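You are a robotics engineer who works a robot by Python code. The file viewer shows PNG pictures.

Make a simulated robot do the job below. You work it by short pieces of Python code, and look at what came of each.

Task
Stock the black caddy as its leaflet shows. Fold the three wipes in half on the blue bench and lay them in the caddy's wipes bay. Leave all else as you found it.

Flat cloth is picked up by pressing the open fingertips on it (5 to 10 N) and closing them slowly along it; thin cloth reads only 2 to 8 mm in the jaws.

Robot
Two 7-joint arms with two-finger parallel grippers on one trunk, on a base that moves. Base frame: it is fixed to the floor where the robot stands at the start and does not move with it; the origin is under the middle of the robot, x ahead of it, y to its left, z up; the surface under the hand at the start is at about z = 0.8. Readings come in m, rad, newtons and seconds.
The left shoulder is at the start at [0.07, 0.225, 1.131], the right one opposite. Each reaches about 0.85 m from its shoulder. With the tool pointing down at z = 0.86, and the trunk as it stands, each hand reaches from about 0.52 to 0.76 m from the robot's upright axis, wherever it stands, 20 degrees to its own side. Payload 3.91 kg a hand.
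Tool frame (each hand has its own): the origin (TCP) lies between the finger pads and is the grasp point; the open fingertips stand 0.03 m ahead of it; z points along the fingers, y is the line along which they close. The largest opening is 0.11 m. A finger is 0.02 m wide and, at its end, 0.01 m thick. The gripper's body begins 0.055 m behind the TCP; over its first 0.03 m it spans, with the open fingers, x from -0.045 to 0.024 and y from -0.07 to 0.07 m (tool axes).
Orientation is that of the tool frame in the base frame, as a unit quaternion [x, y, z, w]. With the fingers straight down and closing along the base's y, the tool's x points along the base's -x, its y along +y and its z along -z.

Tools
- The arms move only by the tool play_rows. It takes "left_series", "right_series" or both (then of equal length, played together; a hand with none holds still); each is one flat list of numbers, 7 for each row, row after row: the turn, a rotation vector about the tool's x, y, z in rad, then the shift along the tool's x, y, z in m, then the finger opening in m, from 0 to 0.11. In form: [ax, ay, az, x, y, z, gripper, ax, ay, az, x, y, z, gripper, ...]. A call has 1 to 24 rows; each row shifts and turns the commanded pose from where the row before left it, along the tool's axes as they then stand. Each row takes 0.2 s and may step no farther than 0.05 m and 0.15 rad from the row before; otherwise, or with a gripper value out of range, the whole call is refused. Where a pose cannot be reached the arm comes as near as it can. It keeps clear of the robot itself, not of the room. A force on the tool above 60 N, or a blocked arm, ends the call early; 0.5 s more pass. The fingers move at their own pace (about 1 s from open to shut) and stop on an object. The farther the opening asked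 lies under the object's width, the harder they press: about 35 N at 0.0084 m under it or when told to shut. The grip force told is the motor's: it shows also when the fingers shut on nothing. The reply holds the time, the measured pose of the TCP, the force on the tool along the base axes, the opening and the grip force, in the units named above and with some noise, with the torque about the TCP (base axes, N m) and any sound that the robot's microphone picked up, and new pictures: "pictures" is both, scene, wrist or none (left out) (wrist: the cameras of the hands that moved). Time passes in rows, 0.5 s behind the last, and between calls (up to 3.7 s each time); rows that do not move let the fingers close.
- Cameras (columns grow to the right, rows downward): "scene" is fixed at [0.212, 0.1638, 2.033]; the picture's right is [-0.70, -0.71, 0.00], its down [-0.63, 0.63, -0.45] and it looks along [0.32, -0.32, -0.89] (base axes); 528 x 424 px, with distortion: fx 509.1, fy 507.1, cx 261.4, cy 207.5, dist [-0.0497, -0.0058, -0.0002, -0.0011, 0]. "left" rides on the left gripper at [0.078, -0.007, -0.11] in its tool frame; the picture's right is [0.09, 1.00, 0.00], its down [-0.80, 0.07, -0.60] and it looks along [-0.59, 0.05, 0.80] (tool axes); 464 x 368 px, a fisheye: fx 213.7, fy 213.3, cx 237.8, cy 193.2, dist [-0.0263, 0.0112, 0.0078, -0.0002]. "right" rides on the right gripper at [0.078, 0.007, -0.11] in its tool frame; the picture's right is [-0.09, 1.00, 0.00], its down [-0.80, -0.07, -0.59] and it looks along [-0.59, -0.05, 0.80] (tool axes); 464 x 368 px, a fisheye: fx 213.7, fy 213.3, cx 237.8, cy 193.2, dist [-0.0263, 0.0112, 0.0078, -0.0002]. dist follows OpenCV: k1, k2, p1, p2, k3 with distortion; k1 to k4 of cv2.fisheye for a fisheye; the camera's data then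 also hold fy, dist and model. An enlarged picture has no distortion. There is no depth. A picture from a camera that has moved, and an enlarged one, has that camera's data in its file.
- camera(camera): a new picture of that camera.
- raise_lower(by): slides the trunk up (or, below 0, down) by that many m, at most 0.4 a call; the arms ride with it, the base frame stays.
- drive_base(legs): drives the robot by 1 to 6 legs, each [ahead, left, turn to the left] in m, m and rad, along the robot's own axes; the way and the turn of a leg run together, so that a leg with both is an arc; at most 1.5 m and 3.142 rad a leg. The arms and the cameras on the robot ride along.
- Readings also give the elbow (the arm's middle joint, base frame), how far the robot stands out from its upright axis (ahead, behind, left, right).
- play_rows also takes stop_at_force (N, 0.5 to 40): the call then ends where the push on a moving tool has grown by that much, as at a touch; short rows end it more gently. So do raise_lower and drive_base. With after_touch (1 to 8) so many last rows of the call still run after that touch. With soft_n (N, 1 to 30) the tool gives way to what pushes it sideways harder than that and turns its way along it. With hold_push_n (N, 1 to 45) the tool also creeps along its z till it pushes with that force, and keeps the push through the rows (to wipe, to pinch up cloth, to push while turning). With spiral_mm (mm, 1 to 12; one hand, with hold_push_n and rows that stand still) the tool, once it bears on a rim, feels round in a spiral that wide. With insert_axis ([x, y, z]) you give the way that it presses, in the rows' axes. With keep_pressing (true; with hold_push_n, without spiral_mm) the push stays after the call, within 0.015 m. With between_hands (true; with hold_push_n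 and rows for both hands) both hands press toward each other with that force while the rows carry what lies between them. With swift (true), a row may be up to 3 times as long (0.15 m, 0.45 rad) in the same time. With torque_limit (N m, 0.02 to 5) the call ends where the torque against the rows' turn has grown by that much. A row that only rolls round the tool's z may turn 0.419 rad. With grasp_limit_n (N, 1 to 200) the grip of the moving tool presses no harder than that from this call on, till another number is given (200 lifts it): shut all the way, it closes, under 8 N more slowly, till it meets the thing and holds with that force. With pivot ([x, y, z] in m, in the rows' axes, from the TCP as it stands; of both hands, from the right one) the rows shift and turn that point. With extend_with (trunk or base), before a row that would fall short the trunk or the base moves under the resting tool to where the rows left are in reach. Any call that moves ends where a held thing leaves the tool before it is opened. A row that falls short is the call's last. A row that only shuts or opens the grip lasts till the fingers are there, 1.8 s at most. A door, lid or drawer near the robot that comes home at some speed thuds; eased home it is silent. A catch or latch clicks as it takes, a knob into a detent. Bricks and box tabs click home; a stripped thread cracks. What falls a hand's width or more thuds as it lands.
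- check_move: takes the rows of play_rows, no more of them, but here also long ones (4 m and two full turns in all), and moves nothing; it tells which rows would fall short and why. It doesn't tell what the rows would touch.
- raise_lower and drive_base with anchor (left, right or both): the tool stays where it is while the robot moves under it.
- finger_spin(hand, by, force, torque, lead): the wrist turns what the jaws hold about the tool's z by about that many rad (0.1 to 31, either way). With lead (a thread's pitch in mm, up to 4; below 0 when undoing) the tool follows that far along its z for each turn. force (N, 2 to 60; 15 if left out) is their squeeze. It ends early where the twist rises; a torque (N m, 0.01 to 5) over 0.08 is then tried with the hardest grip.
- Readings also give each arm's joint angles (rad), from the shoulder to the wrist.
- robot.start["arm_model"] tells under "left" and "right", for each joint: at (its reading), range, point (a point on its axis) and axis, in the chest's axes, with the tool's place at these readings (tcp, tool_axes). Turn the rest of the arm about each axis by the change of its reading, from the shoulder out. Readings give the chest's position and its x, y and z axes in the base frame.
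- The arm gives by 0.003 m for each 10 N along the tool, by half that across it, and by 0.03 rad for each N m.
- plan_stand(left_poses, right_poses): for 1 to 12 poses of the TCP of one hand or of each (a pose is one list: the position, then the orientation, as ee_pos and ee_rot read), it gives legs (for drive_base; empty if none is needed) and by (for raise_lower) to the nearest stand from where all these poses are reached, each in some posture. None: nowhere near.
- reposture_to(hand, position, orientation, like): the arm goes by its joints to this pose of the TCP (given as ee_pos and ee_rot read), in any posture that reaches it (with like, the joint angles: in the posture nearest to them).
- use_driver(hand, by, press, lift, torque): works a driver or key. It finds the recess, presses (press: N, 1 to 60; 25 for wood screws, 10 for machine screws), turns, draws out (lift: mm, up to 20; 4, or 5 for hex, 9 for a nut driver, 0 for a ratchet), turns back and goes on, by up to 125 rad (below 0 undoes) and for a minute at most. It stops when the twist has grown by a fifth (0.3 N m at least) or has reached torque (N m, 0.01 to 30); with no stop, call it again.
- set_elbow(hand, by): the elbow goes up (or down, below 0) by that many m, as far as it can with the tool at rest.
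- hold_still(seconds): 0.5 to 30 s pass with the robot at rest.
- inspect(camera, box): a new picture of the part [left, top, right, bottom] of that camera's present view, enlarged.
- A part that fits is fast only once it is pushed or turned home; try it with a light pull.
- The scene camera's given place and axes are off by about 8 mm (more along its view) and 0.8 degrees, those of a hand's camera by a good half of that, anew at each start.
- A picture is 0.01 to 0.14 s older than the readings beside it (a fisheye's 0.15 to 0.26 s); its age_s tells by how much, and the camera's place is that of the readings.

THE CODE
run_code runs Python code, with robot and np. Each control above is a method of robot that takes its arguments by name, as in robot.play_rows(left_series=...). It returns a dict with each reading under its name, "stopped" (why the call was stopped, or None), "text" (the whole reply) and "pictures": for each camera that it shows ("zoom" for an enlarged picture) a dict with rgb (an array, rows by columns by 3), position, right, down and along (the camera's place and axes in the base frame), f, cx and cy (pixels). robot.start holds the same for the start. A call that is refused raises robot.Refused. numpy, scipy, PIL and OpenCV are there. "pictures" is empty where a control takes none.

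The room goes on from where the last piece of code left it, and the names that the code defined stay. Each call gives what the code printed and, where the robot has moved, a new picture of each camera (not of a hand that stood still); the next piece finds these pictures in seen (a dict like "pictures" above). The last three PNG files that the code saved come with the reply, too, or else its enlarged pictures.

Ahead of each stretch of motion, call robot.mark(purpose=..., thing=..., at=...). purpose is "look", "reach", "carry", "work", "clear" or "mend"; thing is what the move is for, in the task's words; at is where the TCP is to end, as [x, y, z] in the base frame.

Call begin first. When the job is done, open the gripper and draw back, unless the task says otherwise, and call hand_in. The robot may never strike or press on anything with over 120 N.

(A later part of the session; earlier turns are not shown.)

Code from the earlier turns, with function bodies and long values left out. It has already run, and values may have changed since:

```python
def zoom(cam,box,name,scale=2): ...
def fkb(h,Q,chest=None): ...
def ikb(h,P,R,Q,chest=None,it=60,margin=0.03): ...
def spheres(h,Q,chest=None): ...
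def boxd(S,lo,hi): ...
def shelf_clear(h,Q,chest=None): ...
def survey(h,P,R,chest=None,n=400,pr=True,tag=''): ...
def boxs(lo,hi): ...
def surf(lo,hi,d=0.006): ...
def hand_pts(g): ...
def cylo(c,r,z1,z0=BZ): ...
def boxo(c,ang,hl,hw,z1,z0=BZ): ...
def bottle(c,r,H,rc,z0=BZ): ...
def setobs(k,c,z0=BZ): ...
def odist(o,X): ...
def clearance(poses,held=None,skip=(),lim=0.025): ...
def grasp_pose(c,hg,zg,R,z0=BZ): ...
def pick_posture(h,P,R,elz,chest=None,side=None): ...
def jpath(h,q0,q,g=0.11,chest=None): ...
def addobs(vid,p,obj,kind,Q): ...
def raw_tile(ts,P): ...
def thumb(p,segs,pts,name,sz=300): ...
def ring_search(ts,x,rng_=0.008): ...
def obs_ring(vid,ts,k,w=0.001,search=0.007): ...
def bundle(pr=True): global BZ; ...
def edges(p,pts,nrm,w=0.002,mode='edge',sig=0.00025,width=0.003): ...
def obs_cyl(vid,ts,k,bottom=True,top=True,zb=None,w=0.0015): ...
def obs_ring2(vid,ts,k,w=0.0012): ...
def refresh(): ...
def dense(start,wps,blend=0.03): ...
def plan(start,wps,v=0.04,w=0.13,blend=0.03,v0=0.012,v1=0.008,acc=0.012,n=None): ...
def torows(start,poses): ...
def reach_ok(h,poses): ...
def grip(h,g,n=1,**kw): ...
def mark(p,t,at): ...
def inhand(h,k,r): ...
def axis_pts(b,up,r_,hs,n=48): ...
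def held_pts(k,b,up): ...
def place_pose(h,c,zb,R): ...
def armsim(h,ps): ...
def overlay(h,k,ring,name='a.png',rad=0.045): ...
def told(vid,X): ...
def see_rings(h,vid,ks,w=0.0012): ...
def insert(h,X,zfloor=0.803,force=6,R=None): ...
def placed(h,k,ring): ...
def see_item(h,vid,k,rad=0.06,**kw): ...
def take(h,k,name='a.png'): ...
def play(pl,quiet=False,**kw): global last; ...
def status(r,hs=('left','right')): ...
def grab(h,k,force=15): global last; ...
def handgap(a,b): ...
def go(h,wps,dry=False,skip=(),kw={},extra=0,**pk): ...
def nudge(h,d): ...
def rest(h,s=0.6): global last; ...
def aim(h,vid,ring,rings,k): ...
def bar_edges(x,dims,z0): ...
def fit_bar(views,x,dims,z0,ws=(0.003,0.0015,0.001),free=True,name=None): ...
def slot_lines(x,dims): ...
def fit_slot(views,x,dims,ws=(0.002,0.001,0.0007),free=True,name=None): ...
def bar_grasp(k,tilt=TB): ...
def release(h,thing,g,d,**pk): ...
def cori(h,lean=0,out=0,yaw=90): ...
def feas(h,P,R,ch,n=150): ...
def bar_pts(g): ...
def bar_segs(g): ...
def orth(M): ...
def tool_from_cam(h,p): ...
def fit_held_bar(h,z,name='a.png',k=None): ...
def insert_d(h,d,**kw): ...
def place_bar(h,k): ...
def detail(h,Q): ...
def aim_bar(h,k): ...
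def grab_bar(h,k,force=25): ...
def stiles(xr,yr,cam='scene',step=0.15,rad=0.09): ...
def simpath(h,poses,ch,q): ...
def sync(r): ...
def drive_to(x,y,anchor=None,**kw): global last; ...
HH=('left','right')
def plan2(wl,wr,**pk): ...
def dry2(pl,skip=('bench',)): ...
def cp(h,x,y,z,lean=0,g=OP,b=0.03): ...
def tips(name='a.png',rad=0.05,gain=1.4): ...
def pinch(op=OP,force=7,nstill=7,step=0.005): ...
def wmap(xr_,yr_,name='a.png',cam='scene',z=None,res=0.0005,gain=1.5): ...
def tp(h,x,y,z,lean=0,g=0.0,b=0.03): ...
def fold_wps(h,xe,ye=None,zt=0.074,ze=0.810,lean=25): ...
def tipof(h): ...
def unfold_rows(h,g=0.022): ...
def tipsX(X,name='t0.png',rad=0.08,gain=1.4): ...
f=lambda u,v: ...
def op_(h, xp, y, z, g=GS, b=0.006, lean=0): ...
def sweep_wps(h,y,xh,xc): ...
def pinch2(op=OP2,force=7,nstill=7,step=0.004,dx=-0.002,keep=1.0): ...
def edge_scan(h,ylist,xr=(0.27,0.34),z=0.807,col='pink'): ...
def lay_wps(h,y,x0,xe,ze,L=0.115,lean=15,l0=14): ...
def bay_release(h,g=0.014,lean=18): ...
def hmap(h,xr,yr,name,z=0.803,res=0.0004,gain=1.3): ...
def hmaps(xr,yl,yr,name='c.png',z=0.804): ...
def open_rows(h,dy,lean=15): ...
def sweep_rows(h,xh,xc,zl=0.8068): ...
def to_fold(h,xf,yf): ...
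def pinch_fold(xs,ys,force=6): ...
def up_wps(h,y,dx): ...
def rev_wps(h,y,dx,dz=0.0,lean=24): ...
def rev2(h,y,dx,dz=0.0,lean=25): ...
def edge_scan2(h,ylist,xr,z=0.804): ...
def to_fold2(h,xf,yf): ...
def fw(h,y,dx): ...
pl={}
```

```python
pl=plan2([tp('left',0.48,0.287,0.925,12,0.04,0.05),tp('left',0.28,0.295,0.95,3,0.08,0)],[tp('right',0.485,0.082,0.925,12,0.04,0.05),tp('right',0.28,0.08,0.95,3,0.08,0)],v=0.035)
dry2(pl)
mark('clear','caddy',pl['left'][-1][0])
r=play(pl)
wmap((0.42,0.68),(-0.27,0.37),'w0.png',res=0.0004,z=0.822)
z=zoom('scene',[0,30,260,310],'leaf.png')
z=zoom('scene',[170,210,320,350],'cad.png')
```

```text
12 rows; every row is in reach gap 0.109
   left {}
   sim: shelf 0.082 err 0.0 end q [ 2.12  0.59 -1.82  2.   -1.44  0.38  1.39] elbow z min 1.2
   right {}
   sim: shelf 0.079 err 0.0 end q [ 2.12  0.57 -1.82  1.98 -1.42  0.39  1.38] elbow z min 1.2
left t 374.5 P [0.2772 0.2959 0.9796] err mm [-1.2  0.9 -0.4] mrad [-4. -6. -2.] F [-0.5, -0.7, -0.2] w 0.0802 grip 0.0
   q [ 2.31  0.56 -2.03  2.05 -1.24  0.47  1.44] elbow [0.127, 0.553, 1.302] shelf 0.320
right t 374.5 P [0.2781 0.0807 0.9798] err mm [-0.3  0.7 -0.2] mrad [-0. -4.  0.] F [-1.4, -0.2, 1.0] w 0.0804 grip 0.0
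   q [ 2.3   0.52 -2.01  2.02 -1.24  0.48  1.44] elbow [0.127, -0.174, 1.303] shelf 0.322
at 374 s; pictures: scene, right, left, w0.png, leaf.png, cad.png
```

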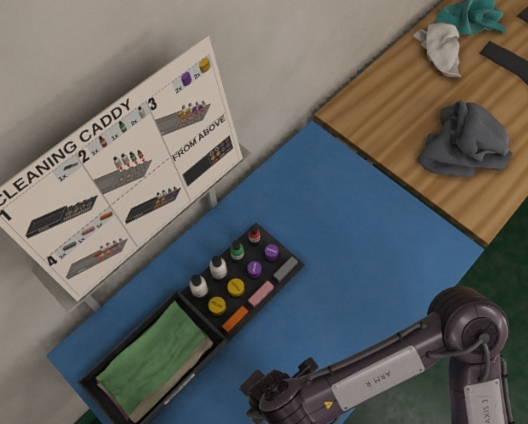

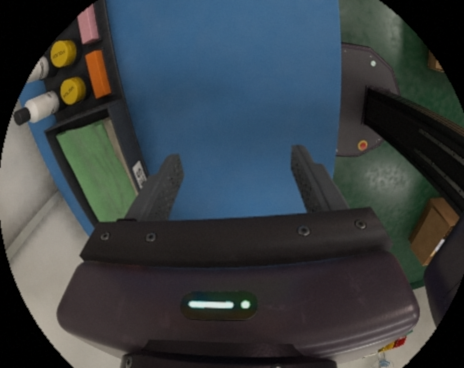

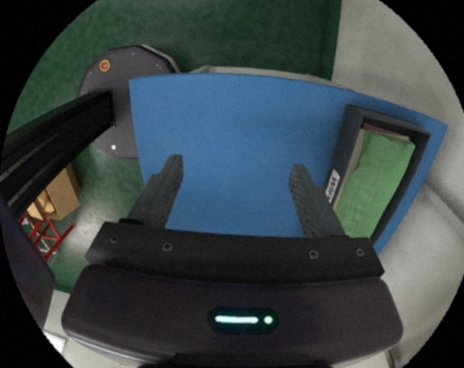

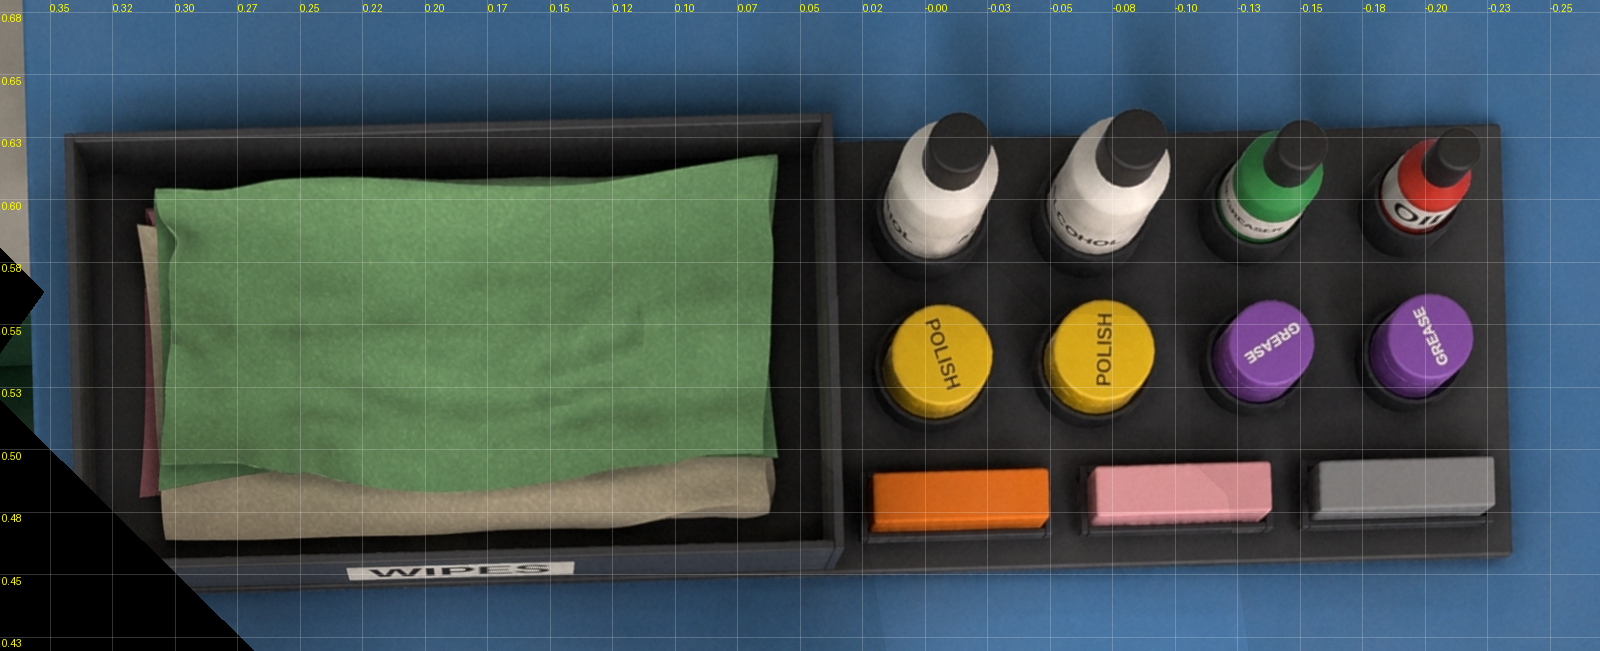

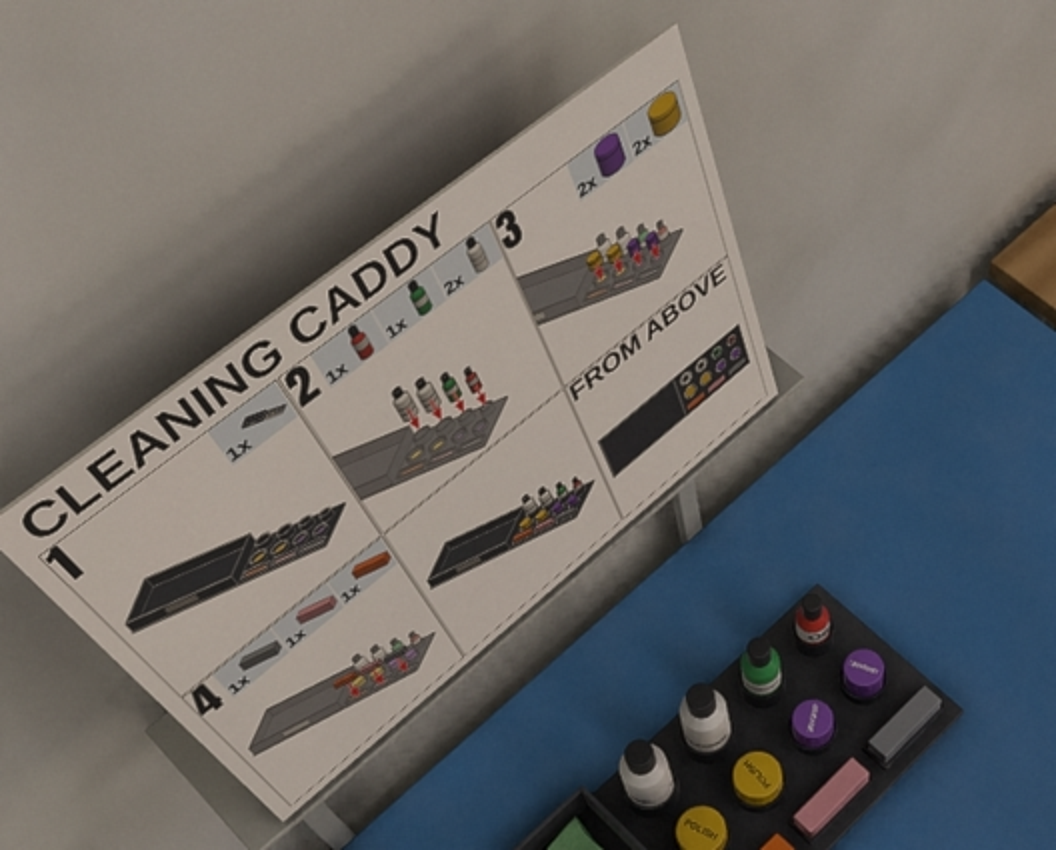

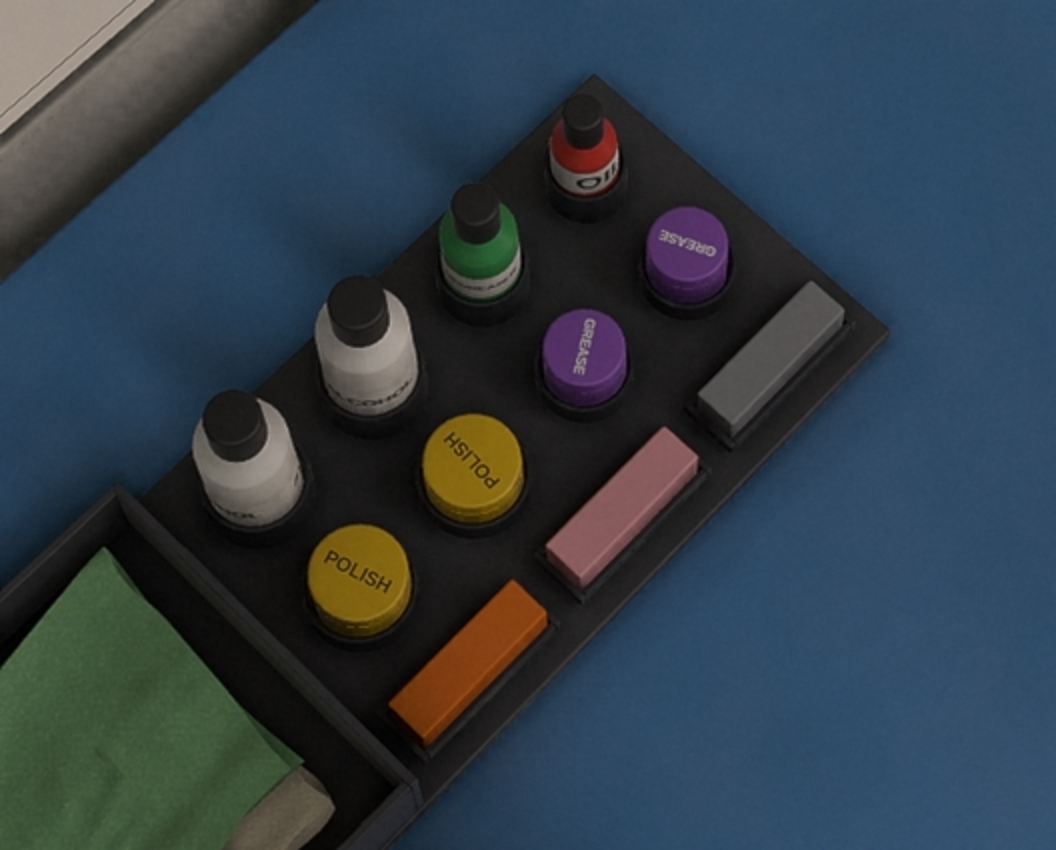

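Request:
hand_in()

```text
Handed in.
```

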